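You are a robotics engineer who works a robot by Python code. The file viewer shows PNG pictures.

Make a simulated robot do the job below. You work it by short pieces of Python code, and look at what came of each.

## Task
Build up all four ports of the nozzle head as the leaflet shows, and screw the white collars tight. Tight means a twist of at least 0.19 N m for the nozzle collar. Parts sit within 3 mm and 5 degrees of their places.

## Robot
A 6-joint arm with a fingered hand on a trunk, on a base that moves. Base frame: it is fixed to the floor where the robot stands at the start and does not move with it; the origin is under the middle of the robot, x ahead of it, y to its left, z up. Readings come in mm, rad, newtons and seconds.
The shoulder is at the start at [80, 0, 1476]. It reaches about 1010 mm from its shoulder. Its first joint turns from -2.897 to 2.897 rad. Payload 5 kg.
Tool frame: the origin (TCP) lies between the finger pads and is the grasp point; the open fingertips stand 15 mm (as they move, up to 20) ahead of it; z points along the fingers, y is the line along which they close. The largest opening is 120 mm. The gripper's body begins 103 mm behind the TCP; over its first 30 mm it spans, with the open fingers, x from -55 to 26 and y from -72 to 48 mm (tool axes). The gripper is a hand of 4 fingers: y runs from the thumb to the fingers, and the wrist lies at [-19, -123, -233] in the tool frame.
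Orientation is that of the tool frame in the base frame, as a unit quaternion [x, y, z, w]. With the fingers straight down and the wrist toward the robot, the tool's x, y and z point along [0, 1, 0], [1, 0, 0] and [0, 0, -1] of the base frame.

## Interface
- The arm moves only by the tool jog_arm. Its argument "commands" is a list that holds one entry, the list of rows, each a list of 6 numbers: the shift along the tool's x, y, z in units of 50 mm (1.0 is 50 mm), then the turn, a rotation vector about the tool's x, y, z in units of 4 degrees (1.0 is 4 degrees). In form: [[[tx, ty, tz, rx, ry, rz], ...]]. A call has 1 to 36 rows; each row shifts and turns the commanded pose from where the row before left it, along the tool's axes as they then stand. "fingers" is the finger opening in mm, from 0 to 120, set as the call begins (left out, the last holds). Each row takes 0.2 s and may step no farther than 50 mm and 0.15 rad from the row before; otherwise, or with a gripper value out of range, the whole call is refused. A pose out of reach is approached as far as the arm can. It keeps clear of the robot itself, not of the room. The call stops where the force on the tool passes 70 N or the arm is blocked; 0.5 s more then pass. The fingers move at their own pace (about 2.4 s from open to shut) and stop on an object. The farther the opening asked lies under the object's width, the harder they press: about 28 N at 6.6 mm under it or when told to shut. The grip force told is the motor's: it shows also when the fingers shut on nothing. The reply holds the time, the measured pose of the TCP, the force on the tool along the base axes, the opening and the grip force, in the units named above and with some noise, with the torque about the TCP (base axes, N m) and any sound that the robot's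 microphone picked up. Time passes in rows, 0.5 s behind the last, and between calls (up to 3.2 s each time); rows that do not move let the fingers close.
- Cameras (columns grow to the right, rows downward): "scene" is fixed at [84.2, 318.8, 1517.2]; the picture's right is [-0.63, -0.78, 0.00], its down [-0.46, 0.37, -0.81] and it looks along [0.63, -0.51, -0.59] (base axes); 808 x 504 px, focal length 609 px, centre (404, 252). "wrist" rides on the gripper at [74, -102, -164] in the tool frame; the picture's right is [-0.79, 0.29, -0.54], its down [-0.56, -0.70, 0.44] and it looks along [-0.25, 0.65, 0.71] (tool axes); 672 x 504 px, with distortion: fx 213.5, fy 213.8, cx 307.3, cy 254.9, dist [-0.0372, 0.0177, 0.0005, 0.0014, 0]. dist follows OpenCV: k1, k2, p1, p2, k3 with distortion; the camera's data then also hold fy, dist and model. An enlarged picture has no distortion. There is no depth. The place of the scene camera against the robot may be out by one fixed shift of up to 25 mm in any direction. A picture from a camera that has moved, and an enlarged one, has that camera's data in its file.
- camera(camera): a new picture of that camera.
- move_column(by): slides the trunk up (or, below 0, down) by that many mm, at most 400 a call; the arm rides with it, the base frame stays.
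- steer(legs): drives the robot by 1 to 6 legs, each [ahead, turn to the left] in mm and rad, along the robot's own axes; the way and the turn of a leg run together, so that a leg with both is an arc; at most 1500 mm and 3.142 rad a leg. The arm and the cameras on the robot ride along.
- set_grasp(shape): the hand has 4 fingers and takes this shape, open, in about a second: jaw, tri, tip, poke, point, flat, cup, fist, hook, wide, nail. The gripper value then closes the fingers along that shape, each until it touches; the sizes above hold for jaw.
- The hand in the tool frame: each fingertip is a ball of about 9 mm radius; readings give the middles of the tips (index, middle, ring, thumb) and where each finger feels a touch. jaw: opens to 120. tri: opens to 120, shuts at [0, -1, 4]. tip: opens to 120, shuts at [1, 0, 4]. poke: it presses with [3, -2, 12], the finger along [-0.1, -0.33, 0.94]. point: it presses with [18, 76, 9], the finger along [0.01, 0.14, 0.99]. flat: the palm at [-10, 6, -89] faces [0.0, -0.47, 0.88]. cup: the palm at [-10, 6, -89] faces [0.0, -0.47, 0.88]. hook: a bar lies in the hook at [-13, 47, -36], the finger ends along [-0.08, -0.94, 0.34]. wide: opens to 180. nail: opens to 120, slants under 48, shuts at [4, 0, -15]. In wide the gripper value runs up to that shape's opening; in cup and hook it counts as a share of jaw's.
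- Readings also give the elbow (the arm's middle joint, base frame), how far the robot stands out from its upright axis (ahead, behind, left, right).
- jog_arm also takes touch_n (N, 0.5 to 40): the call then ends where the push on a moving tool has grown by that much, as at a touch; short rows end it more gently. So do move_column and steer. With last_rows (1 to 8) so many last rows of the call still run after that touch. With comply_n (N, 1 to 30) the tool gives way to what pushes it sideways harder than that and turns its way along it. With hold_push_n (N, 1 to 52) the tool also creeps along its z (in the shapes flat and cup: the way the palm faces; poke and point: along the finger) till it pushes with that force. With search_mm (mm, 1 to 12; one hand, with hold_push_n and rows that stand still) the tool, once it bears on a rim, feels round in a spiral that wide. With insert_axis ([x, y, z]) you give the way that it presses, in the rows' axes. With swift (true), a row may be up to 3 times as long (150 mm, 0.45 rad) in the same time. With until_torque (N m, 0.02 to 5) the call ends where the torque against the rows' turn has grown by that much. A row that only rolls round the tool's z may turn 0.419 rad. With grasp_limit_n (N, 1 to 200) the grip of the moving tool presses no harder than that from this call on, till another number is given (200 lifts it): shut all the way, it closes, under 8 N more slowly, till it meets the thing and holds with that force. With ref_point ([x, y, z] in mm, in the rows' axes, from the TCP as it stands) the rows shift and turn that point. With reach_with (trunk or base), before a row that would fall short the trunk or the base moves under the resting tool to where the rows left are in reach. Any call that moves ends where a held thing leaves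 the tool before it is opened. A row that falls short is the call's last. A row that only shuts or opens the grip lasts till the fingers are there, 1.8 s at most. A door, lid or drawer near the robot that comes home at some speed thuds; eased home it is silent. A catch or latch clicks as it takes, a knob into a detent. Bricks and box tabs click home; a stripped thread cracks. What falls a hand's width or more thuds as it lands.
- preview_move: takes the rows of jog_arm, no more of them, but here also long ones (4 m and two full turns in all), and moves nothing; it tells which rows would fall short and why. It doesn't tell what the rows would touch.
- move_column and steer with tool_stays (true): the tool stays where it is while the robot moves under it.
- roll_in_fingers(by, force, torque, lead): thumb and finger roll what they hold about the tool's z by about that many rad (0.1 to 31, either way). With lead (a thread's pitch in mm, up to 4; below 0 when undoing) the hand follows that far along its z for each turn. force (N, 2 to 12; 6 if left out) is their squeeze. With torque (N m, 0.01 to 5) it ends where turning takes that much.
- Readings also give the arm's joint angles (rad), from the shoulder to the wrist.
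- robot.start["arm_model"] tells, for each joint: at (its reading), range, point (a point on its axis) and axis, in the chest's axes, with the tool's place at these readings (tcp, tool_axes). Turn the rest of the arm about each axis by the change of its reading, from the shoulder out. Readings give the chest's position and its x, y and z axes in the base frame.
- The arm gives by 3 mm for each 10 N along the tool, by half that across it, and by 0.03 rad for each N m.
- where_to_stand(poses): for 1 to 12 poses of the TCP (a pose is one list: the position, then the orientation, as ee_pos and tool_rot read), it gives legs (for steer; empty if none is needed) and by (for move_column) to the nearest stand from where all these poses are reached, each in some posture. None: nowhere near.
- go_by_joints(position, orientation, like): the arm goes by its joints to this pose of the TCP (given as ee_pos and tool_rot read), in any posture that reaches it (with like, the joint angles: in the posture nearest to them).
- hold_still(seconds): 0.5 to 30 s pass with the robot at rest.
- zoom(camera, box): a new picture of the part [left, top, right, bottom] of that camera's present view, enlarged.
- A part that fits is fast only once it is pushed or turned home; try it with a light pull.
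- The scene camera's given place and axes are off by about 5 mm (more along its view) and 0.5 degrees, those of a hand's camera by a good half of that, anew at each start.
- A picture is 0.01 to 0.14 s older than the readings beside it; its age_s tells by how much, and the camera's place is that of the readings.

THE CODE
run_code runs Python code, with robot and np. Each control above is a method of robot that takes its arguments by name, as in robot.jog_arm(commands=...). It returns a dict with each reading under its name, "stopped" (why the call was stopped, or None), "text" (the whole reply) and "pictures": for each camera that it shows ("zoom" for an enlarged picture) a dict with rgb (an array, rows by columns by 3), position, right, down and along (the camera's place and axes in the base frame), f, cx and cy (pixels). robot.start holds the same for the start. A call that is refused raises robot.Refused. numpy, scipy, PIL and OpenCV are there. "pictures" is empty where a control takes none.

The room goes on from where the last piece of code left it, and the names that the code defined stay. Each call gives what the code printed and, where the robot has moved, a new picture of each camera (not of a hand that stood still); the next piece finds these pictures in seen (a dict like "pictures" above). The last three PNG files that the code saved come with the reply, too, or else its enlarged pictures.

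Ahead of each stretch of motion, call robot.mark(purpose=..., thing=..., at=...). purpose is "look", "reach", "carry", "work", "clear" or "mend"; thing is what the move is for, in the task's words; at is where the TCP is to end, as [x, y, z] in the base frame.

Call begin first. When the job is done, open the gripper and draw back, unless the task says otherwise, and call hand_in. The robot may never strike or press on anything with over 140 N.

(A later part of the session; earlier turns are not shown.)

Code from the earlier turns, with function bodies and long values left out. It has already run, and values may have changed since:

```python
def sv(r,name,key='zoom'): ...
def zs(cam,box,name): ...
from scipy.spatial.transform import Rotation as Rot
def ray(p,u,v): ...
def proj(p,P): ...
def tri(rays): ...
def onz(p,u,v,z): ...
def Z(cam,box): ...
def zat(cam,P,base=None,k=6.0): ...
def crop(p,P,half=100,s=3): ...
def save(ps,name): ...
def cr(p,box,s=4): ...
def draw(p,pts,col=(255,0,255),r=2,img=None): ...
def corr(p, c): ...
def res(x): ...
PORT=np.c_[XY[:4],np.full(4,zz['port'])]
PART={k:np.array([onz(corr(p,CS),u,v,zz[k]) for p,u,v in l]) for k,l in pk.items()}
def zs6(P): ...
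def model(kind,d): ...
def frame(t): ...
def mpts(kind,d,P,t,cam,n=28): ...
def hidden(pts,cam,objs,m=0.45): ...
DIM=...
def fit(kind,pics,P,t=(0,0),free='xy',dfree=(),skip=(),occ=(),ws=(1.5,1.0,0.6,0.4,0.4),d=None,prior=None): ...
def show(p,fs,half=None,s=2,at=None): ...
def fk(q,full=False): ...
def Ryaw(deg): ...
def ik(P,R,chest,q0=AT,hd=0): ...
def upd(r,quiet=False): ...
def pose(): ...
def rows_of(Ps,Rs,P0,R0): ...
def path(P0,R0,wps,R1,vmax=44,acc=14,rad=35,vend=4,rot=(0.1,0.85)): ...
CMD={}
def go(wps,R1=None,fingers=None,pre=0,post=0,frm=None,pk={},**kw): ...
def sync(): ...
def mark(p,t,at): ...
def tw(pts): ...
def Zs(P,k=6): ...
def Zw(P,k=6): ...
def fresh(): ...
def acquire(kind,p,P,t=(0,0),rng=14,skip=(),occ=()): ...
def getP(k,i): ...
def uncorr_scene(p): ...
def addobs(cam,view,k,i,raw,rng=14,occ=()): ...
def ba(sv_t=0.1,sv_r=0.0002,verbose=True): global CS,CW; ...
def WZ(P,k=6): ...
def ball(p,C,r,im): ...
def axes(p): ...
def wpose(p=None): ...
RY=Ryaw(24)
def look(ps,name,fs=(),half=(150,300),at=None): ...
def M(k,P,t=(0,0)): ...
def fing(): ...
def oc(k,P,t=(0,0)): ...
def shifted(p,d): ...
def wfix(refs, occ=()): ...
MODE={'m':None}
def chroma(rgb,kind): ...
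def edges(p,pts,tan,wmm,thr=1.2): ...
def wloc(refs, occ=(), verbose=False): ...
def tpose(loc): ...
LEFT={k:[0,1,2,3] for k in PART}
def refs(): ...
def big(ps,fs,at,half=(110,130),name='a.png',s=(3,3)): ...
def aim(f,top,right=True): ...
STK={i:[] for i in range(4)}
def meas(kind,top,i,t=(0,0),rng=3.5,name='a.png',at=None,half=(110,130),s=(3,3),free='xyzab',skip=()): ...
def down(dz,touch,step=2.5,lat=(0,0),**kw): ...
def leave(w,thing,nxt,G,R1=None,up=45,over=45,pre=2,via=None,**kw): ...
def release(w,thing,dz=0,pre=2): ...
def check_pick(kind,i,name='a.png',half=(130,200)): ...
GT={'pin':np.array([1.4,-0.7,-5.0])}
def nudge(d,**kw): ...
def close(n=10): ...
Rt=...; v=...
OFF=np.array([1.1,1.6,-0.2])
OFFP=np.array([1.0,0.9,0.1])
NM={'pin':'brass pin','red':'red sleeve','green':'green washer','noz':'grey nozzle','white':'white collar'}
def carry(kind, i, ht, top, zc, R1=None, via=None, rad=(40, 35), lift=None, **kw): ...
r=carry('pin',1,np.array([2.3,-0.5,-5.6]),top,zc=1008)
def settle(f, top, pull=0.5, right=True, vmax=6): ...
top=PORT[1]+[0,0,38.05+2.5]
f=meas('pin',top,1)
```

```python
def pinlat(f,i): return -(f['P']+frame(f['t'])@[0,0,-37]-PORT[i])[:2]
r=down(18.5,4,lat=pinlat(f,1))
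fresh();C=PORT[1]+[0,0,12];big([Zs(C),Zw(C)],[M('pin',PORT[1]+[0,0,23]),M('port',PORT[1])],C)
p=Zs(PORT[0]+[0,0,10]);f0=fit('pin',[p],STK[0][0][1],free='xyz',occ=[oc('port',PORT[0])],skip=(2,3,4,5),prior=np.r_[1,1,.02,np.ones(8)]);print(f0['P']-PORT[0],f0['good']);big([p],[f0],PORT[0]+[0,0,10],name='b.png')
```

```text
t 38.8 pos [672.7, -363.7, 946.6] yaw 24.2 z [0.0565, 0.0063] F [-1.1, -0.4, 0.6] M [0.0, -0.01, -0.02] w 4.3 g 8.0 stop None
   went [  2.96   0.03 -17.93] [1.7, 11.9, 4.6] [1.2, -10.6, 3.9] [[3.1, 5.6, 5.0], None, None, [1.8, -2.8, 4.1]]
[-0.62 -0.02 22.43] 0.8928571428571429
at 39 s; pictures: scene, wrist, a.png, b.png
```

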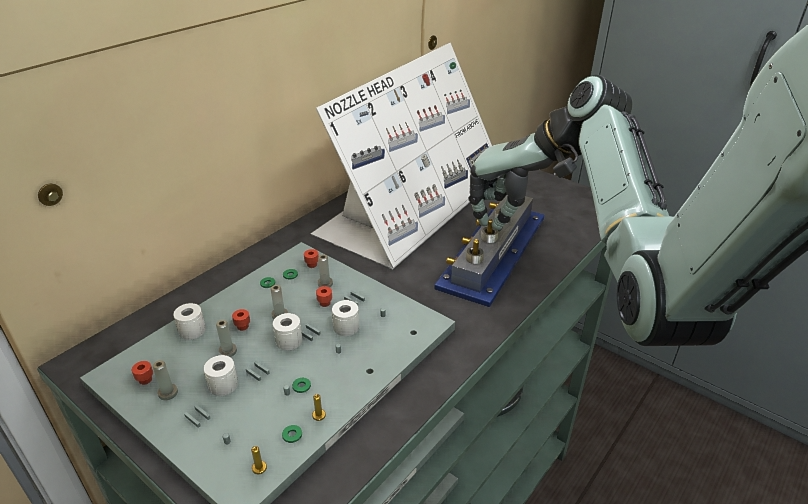

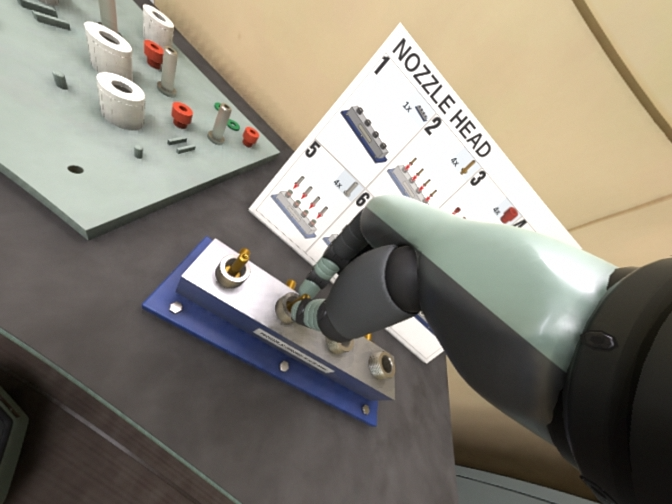

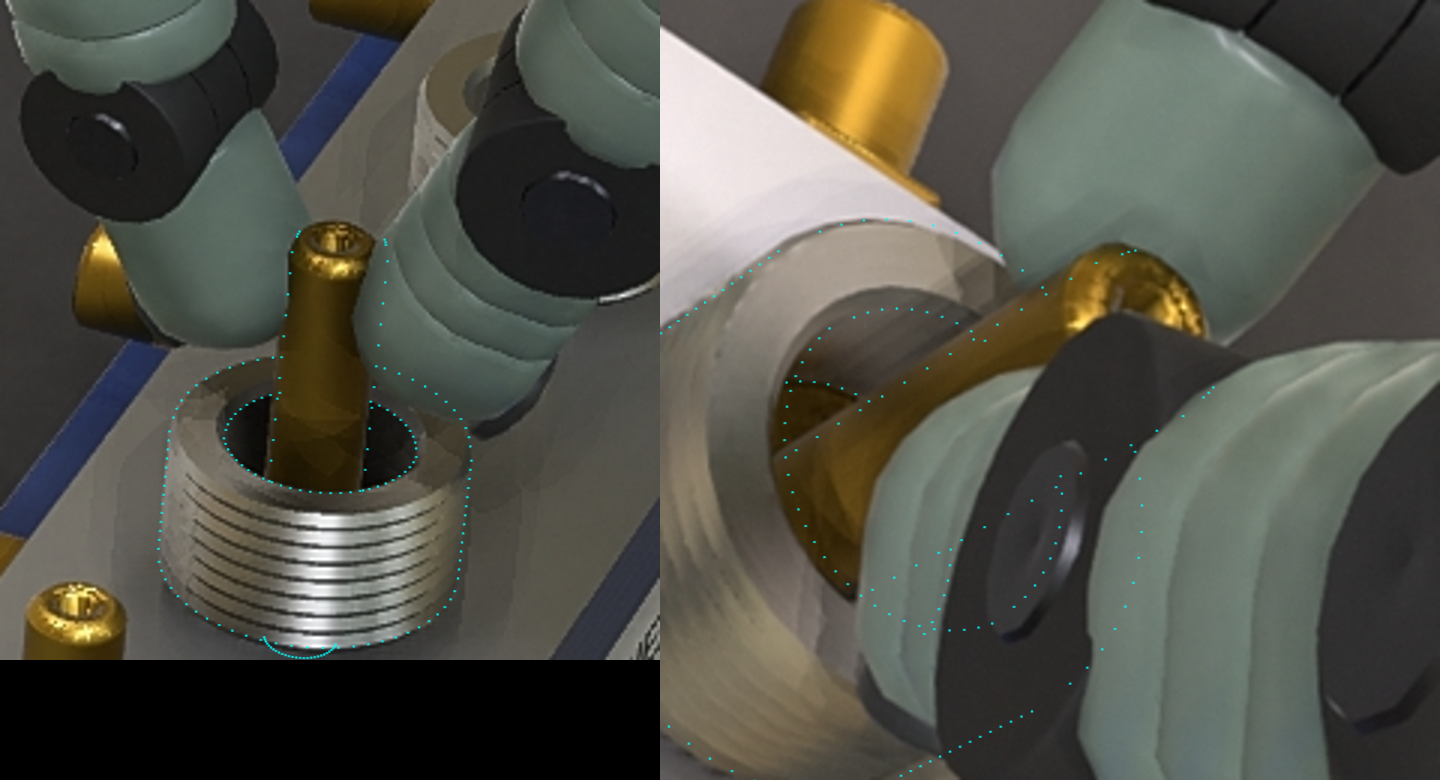

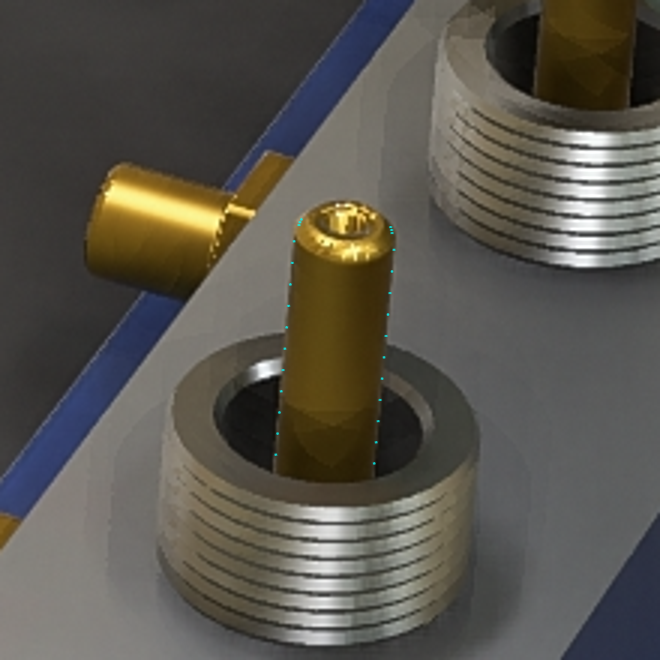

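```python
_model=model
def model(kind,d):
    s,e=_model(kind,d)
    if kind=='pin':
        s[0]=(0,d[0],-d[2],-1.0);e[1]=('cb',d[0]-0.3,-0.7)
    return s,e
STK[1].append(('pin',PORT[1]+[0,0,23]))
def fetch(kind,i,w,R1=None,**kw):
    R1=RY if R1 is None else R1
    G=PART[kind][i]-R1@GT[kind]-OFF
    leave(w,NM[kind],NM[kind],G,R1=R1,pre=0,**kw)
    return check_pick(kind,i)
def grab(kind,i,v,Rt,n,tol=(1.3,1.3,1.5)):
    e=v-GT[kind]
    if np.any(abs(e)>np.array(tol)):
        nudge(Rt@e*0.85);v,Pt,Rt=check_pick(kind,i);e=v-GT[kind]
        if np.any(abs(e)>np.array(tol)+0.7):print('not closed');return None
    close(n);LEFT[kind].remove(i);return v
release(22,'brass pin')
v,Pt,Rt=fetch('pin',2,22,up=40,over=60)
v=grab('pin',2,v,Rt,8)
```

```text
t 40.5 pos [672.7, -363.6, 946.6] yaw 24.2 z [0.0565, 0.0063] F [0.5, -0.2, 0.0] M [0.0, 0.0, 0.0] w 21.5 g 0.1 stop None
t 44.8 pos [553.2, 61.6, 914.9] yaw 24.1 z [0.0, 0.0] F [0.8, 0.4, -1.0] M [0.01, 0.01, -0.02] w 21.5 g 0.1 stop None
   rows 18 meas-cmd [ 0.96 -1.01 -0.53]
  wloc n 10 shift [ 1.03 -0.3   0.68] rot [ 0.04 -0.05 -0.  ] med 0.071
pin 2 top in tool [ 4.41 -0.73 -5.2 ] tool-cmd [ 1.89 -0.57 -0.11] tips [1.3, 20.2, 5.4] [-0.4, -21.6, 2.1]
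t 45.3 pos [551.9, 64.4, 914.4] yaw 24.1 z [0.0, 0.0] F [-0.2, -0.8, 0.6] M [-0.01, 0.0, -0.01] w 21.5 g 0.0 stop None
  wloc n 8 shift [-0.98 -2.66  1.08] rot [-0.15 -0.05  0.03] med 0.073
pin 2 top in tool [ 1.89 -0.5  -5.22] tool-cmd [ 1.31 -0.21 -0.04] tips [1.3, 20.2, 5.4] [-0.4, -21.6, 2.1]
t 46.8 pos [552.2, 64.2, 914.3] yaw 24.1 z [0.0, 0.0] F [-0.1, 0.5, 0.4] M [0.0, -0.01, 0.0] w 5.1 g 7.8 stop None
    [2.9, 9.7, 4.8] [-0.5, -13.2, 3.1] [[1.5, 3.8, 5.3], None, None, [0.8, -5.1, 2.8]] [0.08, -0.02, 0.37]
at 47 s; pictures: scene, wrist, a.png
```

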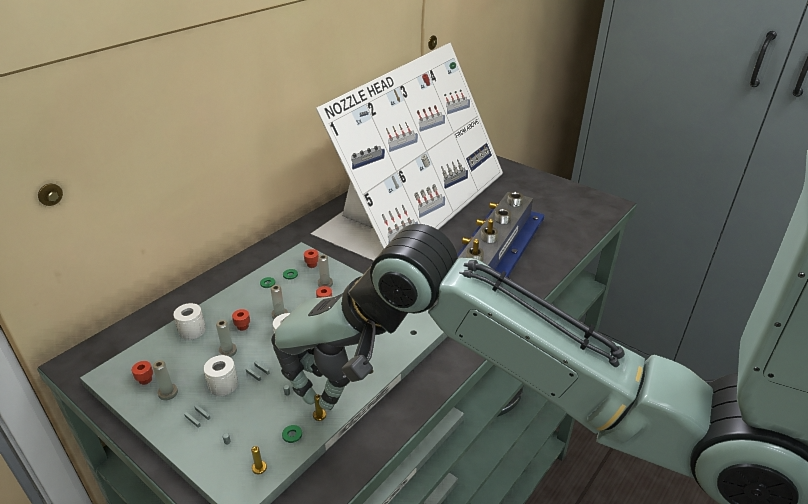

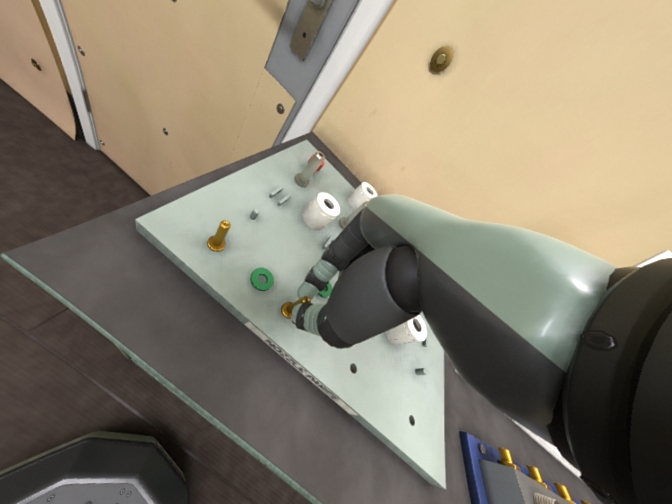

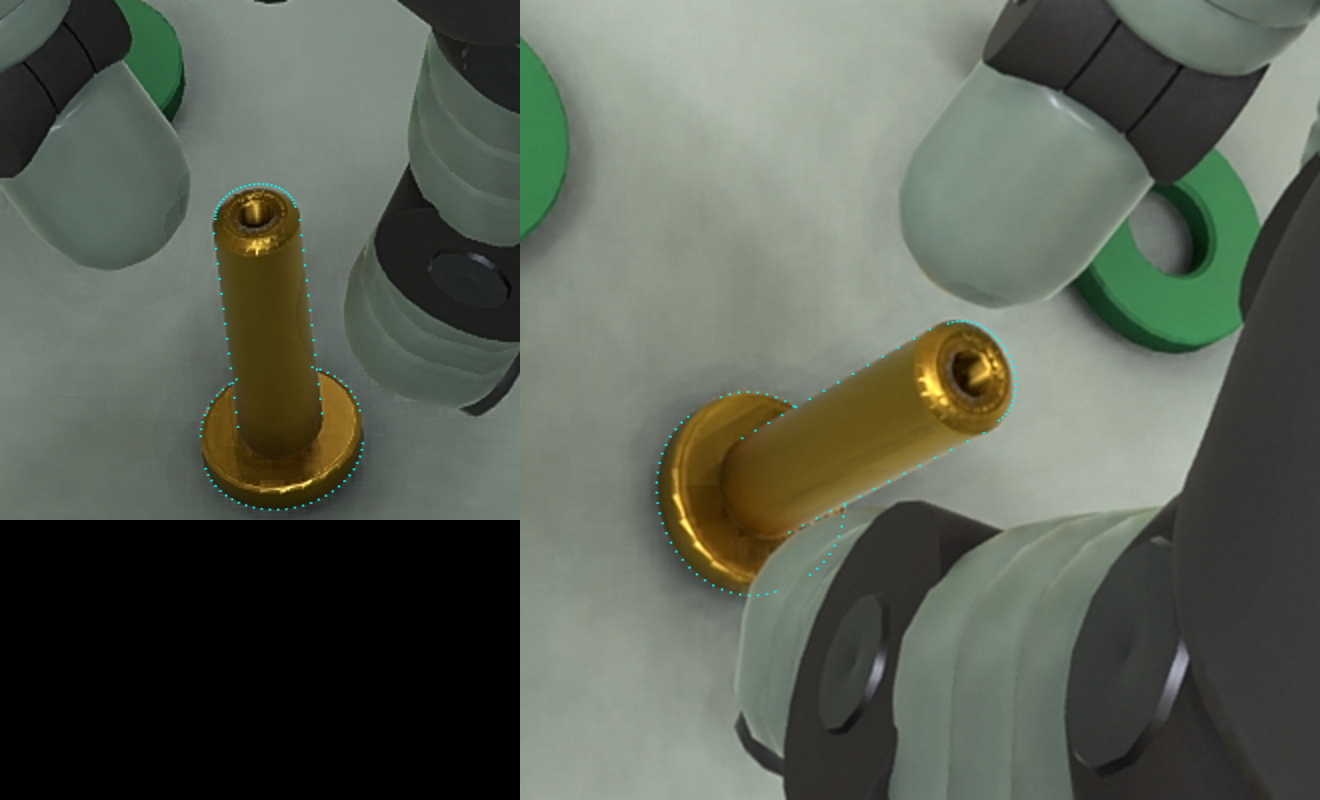

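```python
def model(kind,d):
    s,e=_model(kind,d)
    if kind=='pin':
        s[0]=(0,d[0],-d[2],-1.4);e[1]=('cb',d[0]-0.3,-1.1)
    return s,e
def tiltx(R,deg): return R@Rot.from_euler('x',deg,degrees=True).as_matrix()
OFFP=np.array([0.9,1.3,0.0]);OFF=np.array([1.3,0.7,-0.3])
top=PORT[2]+[0,0,38.05+6]
r=carry('pin',2,np.array([2.1,-0.9,-5.2]),top,zc=1008,R1=tiltx(RY,-2.7))
print(r['fingertips'],r.get('touch'))
f=meas('pin',top,2)
```

```text
t 51.4 pos [698.0, -424.0, 968.9] yaw 23.9 z [0.0403, 0.0143] F [0.1, -0.2, 0.2] M [0.0, 0.04, -0.03] w 4.6 g 7.9 stop None
   rows 22 meas-cmd [-0.86  0.71  0.26] [-0.27  0.16 -0.08]
[[1.9, 9.3, 5.1], [-12.2, -1.8, -68.5], [-33.1, -4.4, -78.6], [-0.5, -13.2, 3.1]] [[2.5, 3.2, 5.3], None, None, [0.4, -5.5, 3.4]]
  wloc n 9 shift [-0.56  0.09  0.46] rot [-0.01 -0.04 -0.02] med 0.073
pin top-port [-1.56  0.05 43.99] bottom-port [ 0.11 -0.04 -3.07] tilt [-0.11 -2.02] n 218 good 0.71 | in tool [ 2.43 -2.59 -5.82] tool-cmd [ 1.04  1.73 -0.6 ]
at 51 s; pictures: scene, wrist, a.png
```

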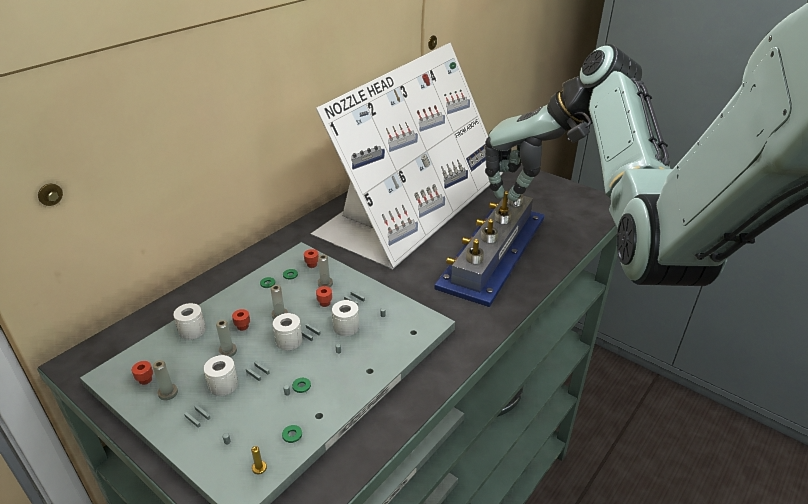

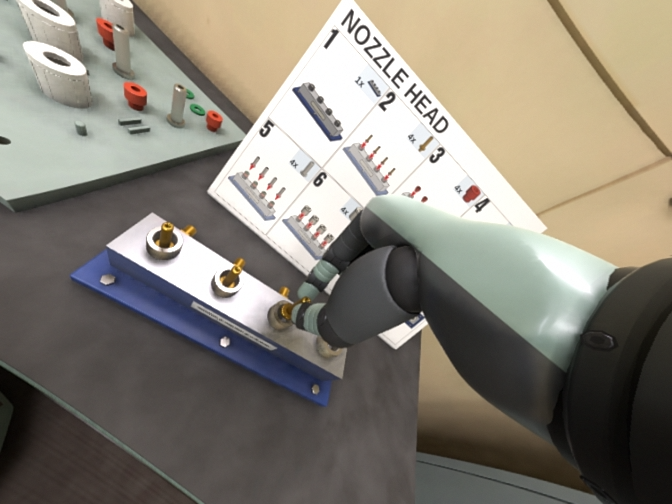

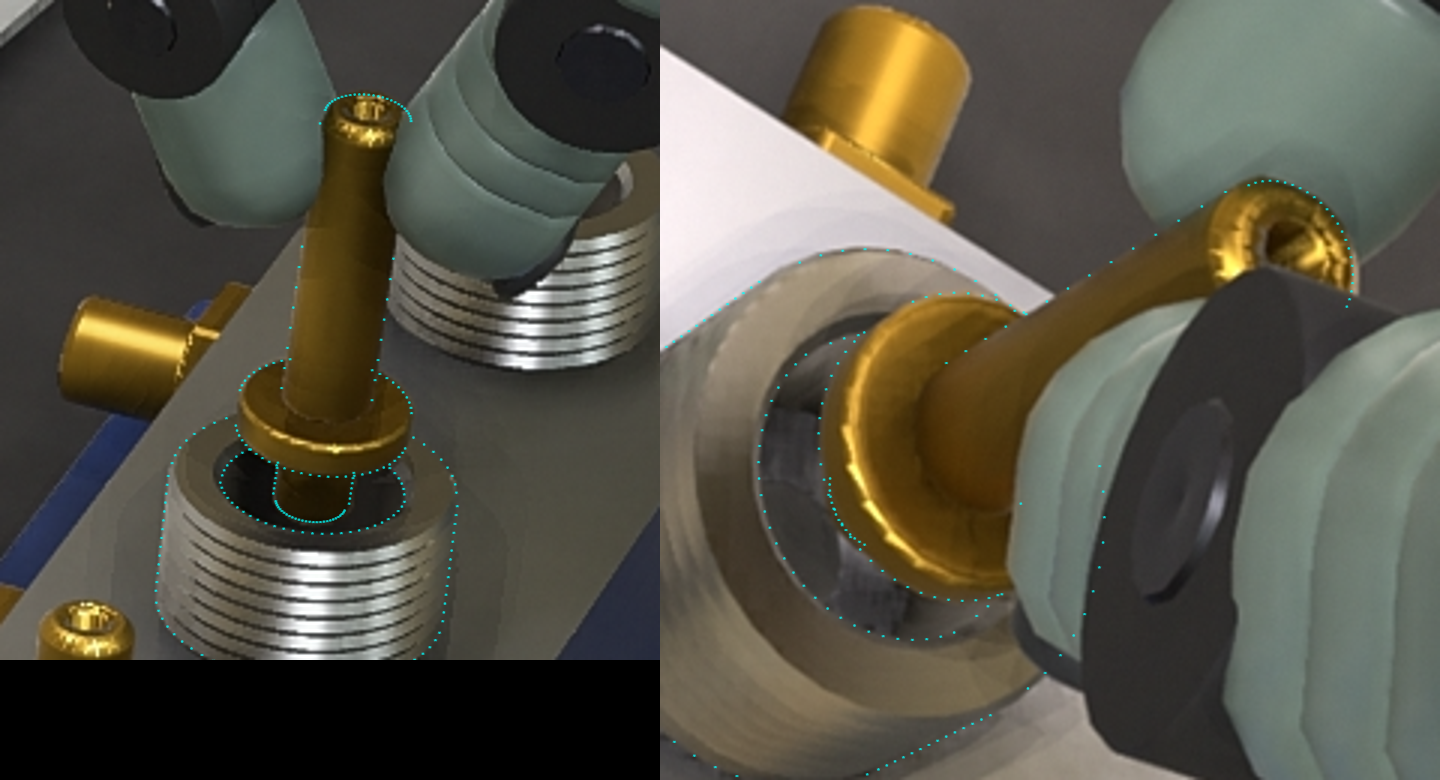

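```python
def insert(f,xy,z1,z2,touch=4,step=3.0,gain=1.0,nc=2,**kw):
    # first bring the part upright with its top at xy, z1; then lower its top to z2
    P0,R0=CMD['P'],CMD['R'];g=dict(f);g['t']=np.array(f['t'])*gain
    L=-min(a_[2] for a_ in model(f['kind'],DIM[f['kind']])[0]);rest=frame(np.array(f['t'])*(1-gain))@[0,0,L*0.85]
    Pn,Rn=aim(g,np.r_[np.array(xy[:2])+rest[:2],z1]);rv=Rot.from_matrix(R0.T@Rn).as_rotvec()
    Ps=[P0+(Pn-P0)*(j+1)/nc for j in range(nc)];Rs=[R0@Rot.from_rotvec(rv*(j+1)/nc).as_matrix() for j in range(nc)]
    n=int(np.ceil((z1-z2)/step));Ps+=[Pn+[0,0,-(z1-z2)*(j+1)/n] for j in range(n)];Rs+=[Rn]*n
    r=upd(robot.jog_arm(commands=[rows_of(Ps,Rs,P0,R0)],touch_n=touch,**kw));CMD['P'],CMD['R']=Ps[-1],Rs[-1]
    print('   meas-cmd',pose()[0]-CMD['P'],r['fingertips'][0],r['fingertips'][3],r.get('touch'))
    if r['stopped']:print(r['text'])
    return r
def peek(i,fs,dz=12,half=(110,130),name='a.png',s=(3,3)):
    fresh();C=PORT[i]+[0,0,dz];oo=[oc(f_['kind'],f_['P'],f_['t']) for f_ in fs]+[oc(*e) for j in range(4) for e in STK[j]]
    loc=wloc([r_ for r_ in refs() if not(r_[0]=='port' and any(len(STK[j])>=5 and np.allclose(r_[1],PORT[j]) for j in range(4)))],oo);Pt,Rt=tpose(loc);print('tool',Pt-PORT[i],'tool-cmd',Pt-CMD['P'])
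    big([Zs(C),corr(Zw(C),loc[0])],fs+[M('port',PORT[i])],C,half=half,name=name,s=s);return Pt,Rt
z=PORT[2][2]
insert(f,PORT[2],z+41,z+22,gain=0.8)
Pt,Rt=peek(2,[M('pin',PORT[2]+[0,0,23])])
```

```text
t 54.1 pos [701.9, -423.3, 946.1] yaw 24.1 z [0.0136, 0.0174] F [-0.7, 0.3, 0.5] M [0.02, 0.04, 0.01] w 4.7 g 8.0 stop None
   meas-cmd [ 1.91  1.43 -0.47] [1.9, 9.3, 5.1] [1.5, -13.7, 3.1] [[3.0, 2.7, 5.1], None, None, [1.7, -5.7, 3.7]]
  wloc n 7 shift [0.07 1.25 1.09] rot [-0.02  0.09 -0.04] med 0.066
tool [ 2.99 -0.23 16.92] tool-cmd [0.86 2.54 0.09]
at 54 s; pictures: scene, wrist, a.png
```

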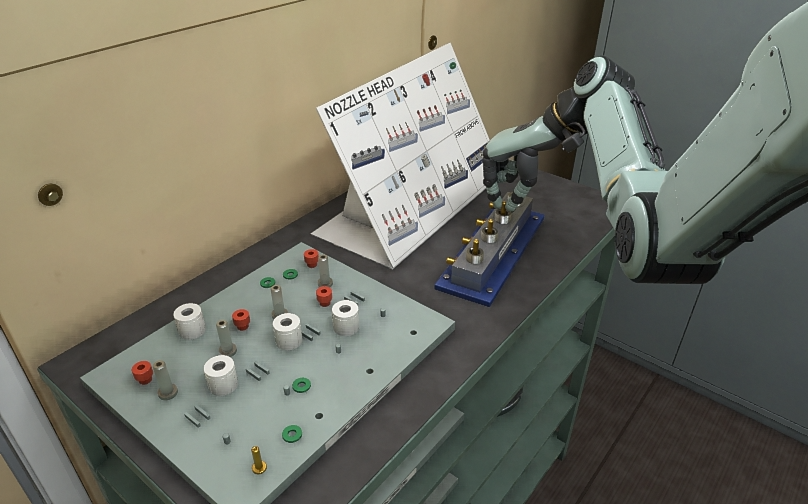

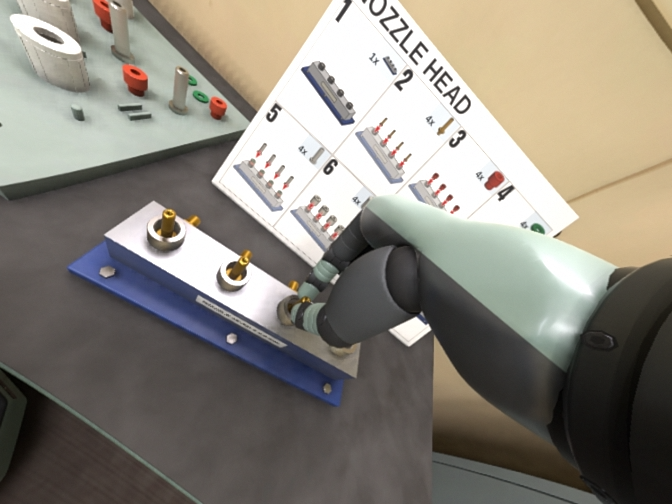

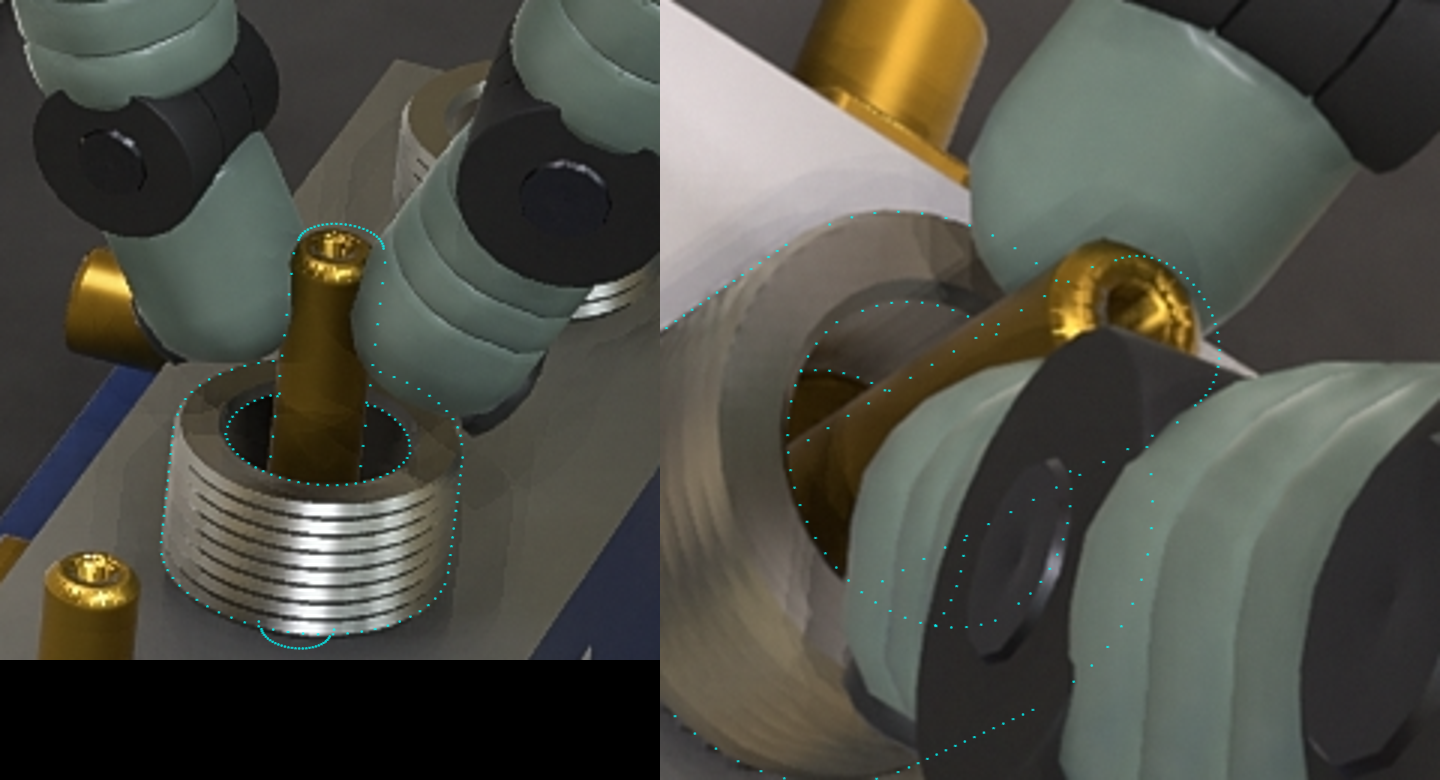

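```python
STK[2].append(('pin',PORT[2]+[0,0,23]))
release(22,'brass pin')
v,Pt,Rt=fetch('pin',3,22,up=40,over=60)
v=grab('pin',3,v,Rt,8)
def seat(kind,i,top,pics,occ=(),skip=(),free='xyz',prior=None):
    MODE['m']=kind
    try:f=fit(kind,pics,top,free=free,occ=[oc('port',PORT[i])]+list(occ),skip=skip,prior=prior,ws=(1.5,1,0.6,0.35,0.3))
    finally:MODE['m']=None
    print('port',i,kind,f['P']-PORT[i],np.degrees(f['t']),f['n'],round(f['good'],2));return f
ims=[]
for i in range(3):
    p=Zs(PORT[i]+[0,0,10]);f0=seat('pin',i,PORT[i]+[0,0,23],[p],skip=(2,3,4,5),prior=np.r_[.5,.5,.02,np.ones(8)]);ims+=big([p],[f0],PORT[i]+[0,0,10],name=None,half=(90,),s=(3,))
save(ims,'b.png')
```

```text
t 55.7 pos [702.1, -423.5, 945.9] yaw 24.1 z [0.0136, 0.0174] F [-0.3, 0.8, -0.4] M [-0.03, 0.0, 0.0] w 21.7 g 0.0 stop None
t 60.9 pos [525.9, 161.1, 916.0] yaw 24.0 z [0.0006, -0.0028] F [0.2, -0.7, 0.3] M [0.0, 0.01, 0.0] w 21.6 g 0.0 stop None
   rows 22 meas-cmd [-4.03  0.29  0.47]
  wloc n 3 shift [-0.06  0.02  1.6 ] rot [-0.15 -0.11 -0.12] med 0.069
pin 3 top in tool [ 1.16  2.54 -3.73] tool-cmd [-2.23  0.15  1.28] tips [1.4, 19.4, 5.1] [-0.2, -21.1, 2.4]
t 61.6 pos [531.4, 162.5, 915.1] yaw 24.0 z [0.0006, -0.0028] F [0.3, 0.9, 0.1] M [0.01, -0.02, 0.03] w 21.6 g 0.0 stop None
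  wloc n 5 shift [ 0.53 -0.46  0.23] rot [-0.08 -0.09 -0.04] med 0.091
pin 3 top in tool [ 1.98 -2.08 -5.28] tool-cmd [-0.67  0.83  1.06] tips [1.4, 19.4, 5.1] [-0.2, -21.1, 2.4]
t 63.1 pos [531.3, 162.5, 915.0] yaw 24.0 z [0.0023, -0.0039] F [0.7, 0.2, 0.0] M [-0.02, -0.02, -0.02] w 4.1 g 7.5 stop None
    [2.6, 9.8, 4.4] [0.3, -12.8, 3.0] [[2.4, 2.9, 5.1], None, None, [1.2, -6.2, 3.6]] [-0.01, -0.06, 0.08]
port 0 pin [-0.13 -0.56 22.18] [0. 0.] 52 0.83
port 1 pin [ 0.16  0.11 22.51] [0. 0.] 51 0.78
port 2 pin [-0.04 -0.04 22.13] [0. 0.] 50 0.68
at 63 s; pictures: scene, wrist, a.png, b.png
```

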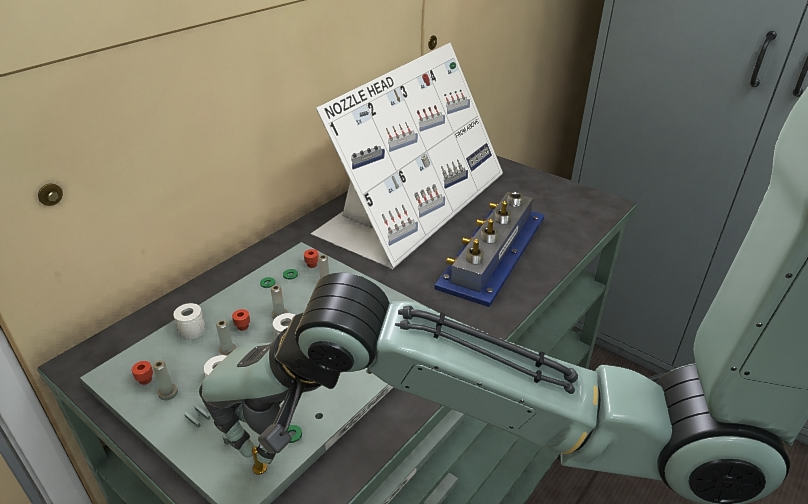

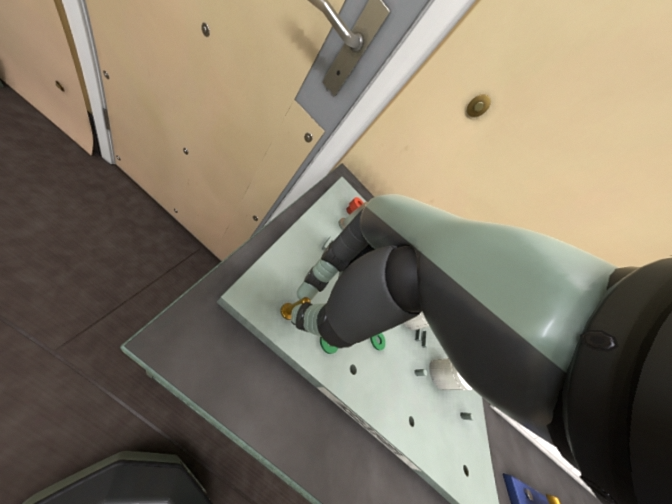

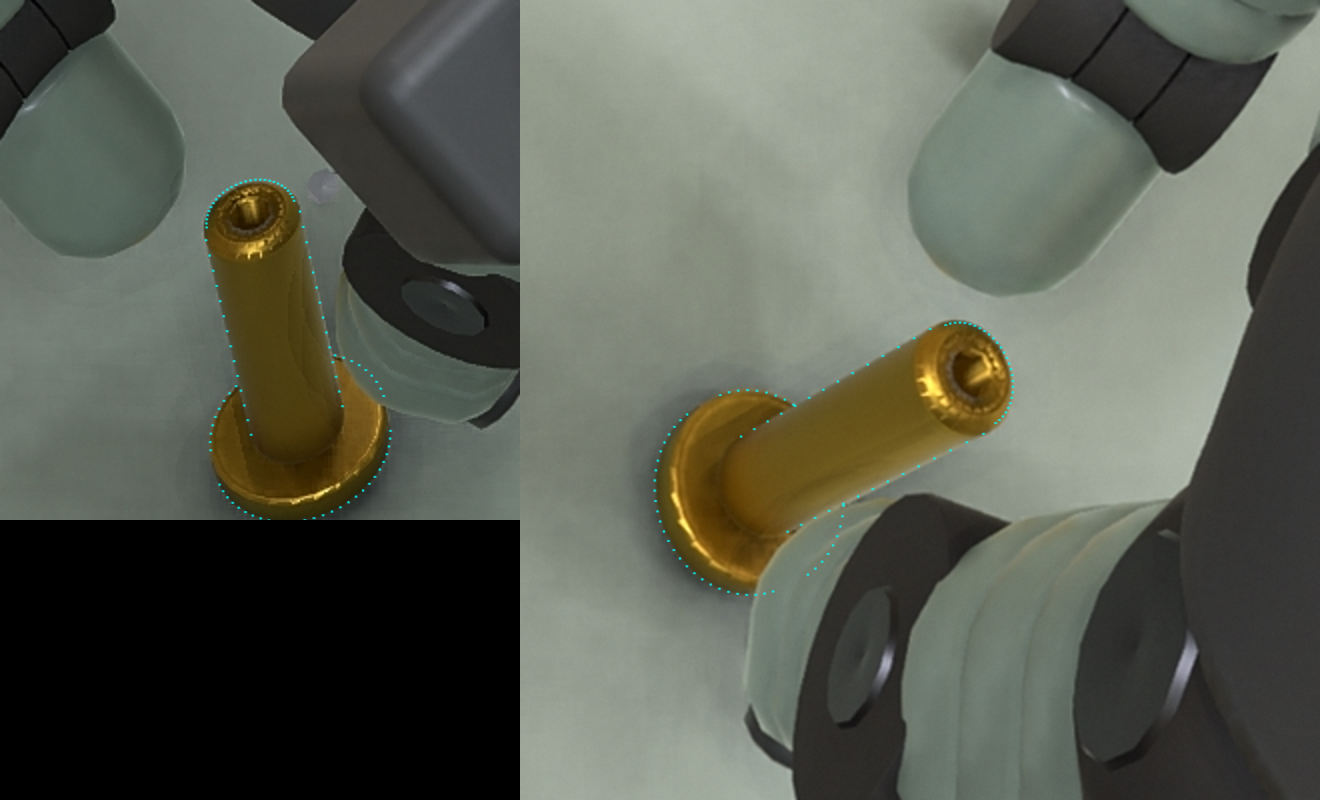

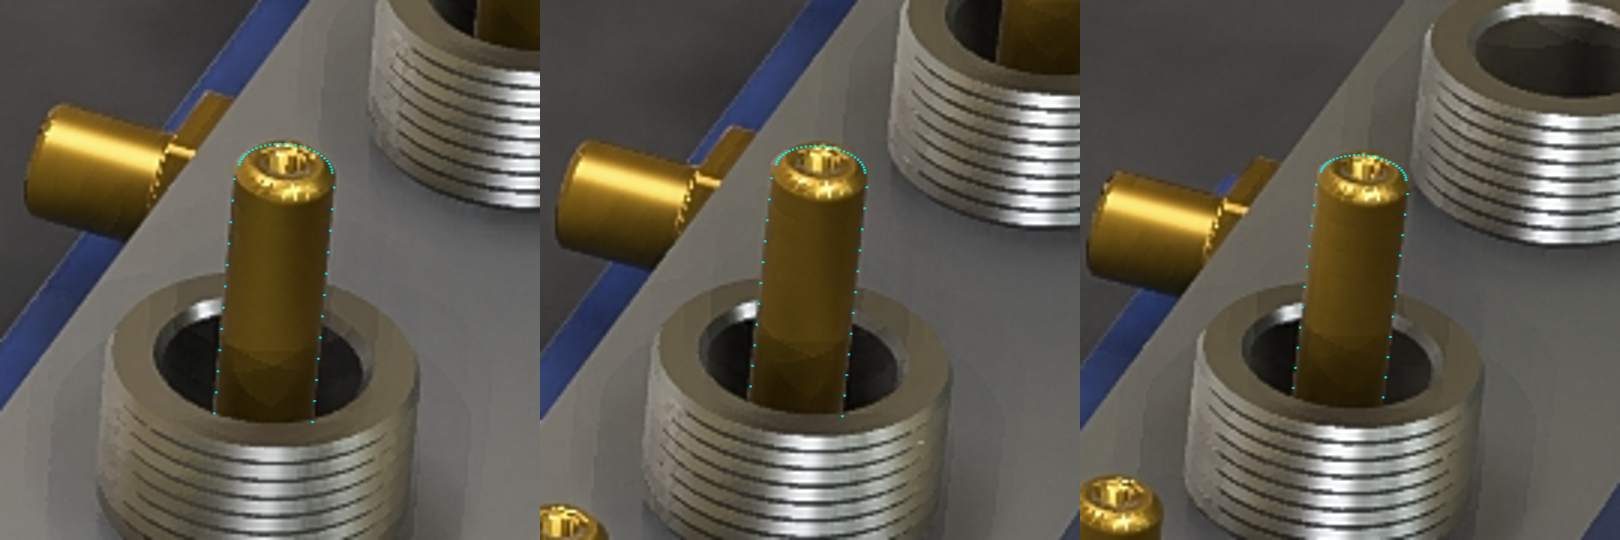

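```python
for i in range(3):STK[i][0]=('pin',PORT[i]+[0,0,22.3])
top=PORT[3]+[0,0,47+2]
r=carry('pin',3,np.array([2.3,-2.0,-5.4]),top,zc=1010,R1=tiltx(RY,-1.5))
print(r['fingertips'],r.get('touch'))
f=meas('pin',top,3,rng=5)
```

```text
t 69.4 pos [725.3, -484.4, 975.0] yaw 24.1 z [0.0209, 0.0103] F [0.0, -1.0, -0.8] M [0.03, 0.01, -0.02] w 2.4 g 7.8 stop None
   rows 26 meas-cmd [-2.05  2.14  1.6 ] [-0.02  0.17  0.08]
[[2.7, 10.3, 6.4], [-11.5, -2.2, -69.1], [-33.2, -5.3, -76.9], [1.2, -13.3, 2.8]] [[2.3, 3.9, 4.7], None, None, [1.7, -5.7, 3.3]]
  wloc n 7 shift [-0.64  1.6   1.55] rot [-0.08  0.14  0.03] med 0.063
pin top-port [-1.45  1.68 48.7 ] bottom-port [-3.25  0.26  1.66] tilt [-1.74  2.19] n 223 good 0.66 | in tool [ 2.01 -1.7  -4.51] tool-cmd [-0.97  3.11  0.58]
at 69 s; pictures: scene, wrist, a.png
```

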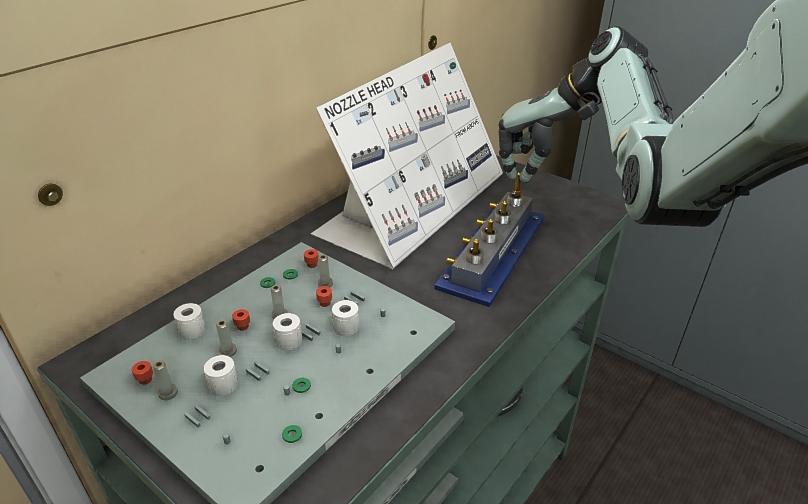

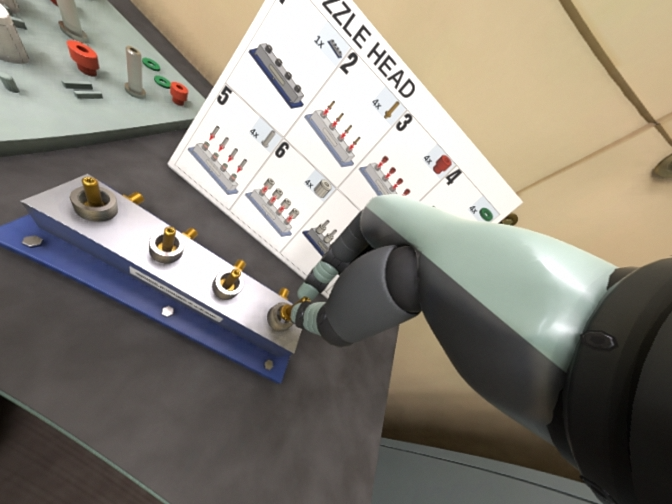

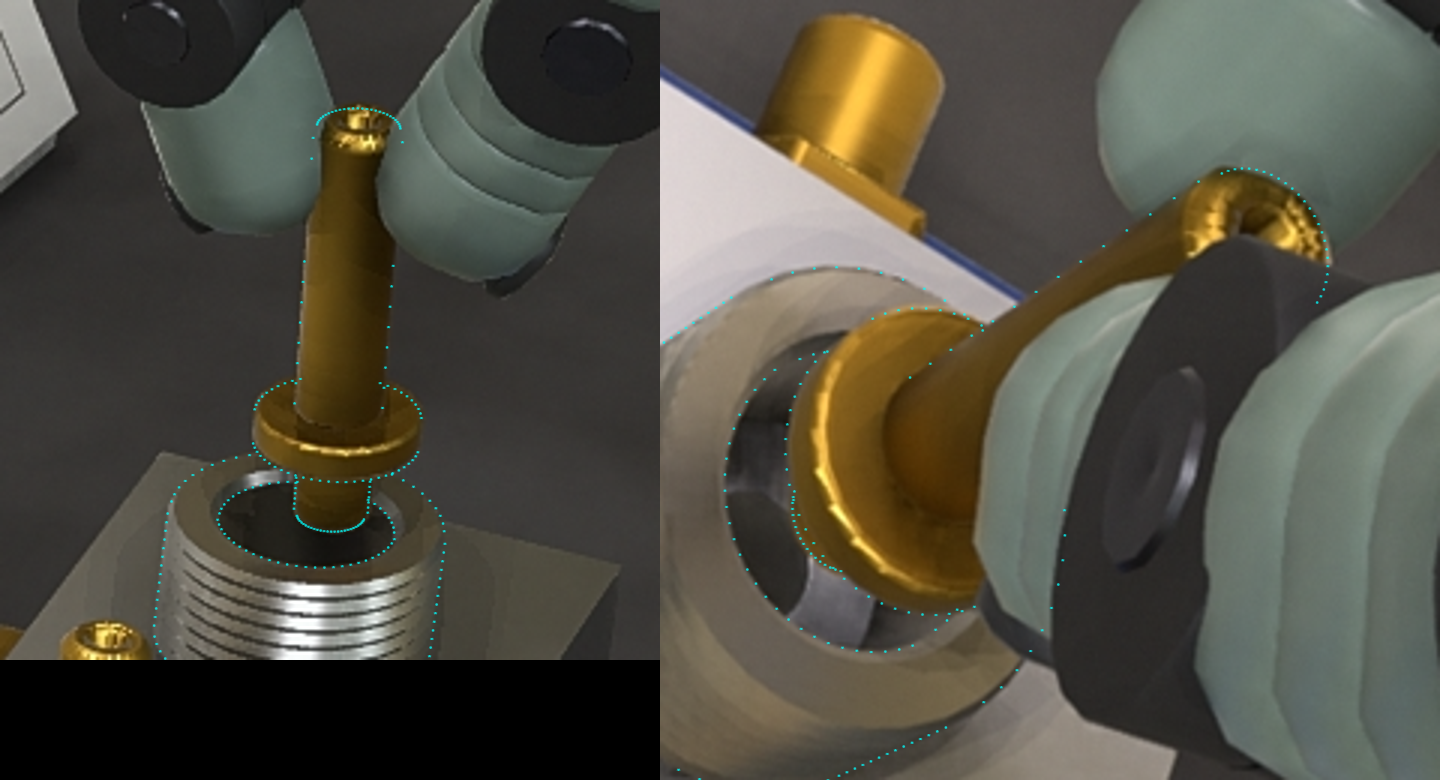

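```python
top=PORT[3]+[0,0,38.05+3.5]
settle(f,top,pull=0.25)
f=meas('pin',top,3)
z=PORT[3][2]
if np.linalg.norm(pinlat(f,3))<1.6 and f['good']>0.55:
    insert(f,PORT[3],z+39.8,z+21.8,gain=0.5,nc=1)
    Pt,Rt=peek(3,[M('pin',PORT[3]+[0,0,22.3])],name='b.png')
```

```text
t 70.5 pos [727.7, -486.7, 967.2] yaw 24.1 z [0.0587, 0.0429] F [0.4, -1.1, -0.2] M [-0.01, -0.04, 0.01] w 2.7 g 7.8 stop None
   rows 3 meas-cmd [-0.83  0.92  0.87] [0.11 0.19 0.1 ]
  wloc n 7 shift [0.1  1.58 1.1 ] rot [-0.05  0.07 -0.01] med 0.060
pin top-port [-0.44  0.69 42.85] bottom-port [-0.25  0.67 -4.25] tilt [-0.02 -0.23] n 214 good 0.67 | in tool [ 2.24 -2.03 -4.86] tool-cmd [-0.56  3.29  1.52]
t 72.3 pos [726.1, -487.5, 946.7] yaw 24.1 z [0.0615, 0.0435] F [-0.3, -0.3, 1.6] M [0.01, -0.03, 0.0] w 2.8 g 7.9 stop None
   meas-cmd [-2.78  0.8   1.42] [2.3, 10.0, 4.4] [-0.2, -12.8, 3.0] [[1.4, 4.2, 5.0], None, None, [0.5, -5.2, 4.3]]
  wloc n 7 shift [0.43 1.73 0.54] rot [-0.03  0.11  0.04] med 0.055
tool [ 2.52 -1.16 17.18] tool-cmd [-1.    3.13  1.65]
at 72 s; pictures: scene, wrist, a.png, b.png
```

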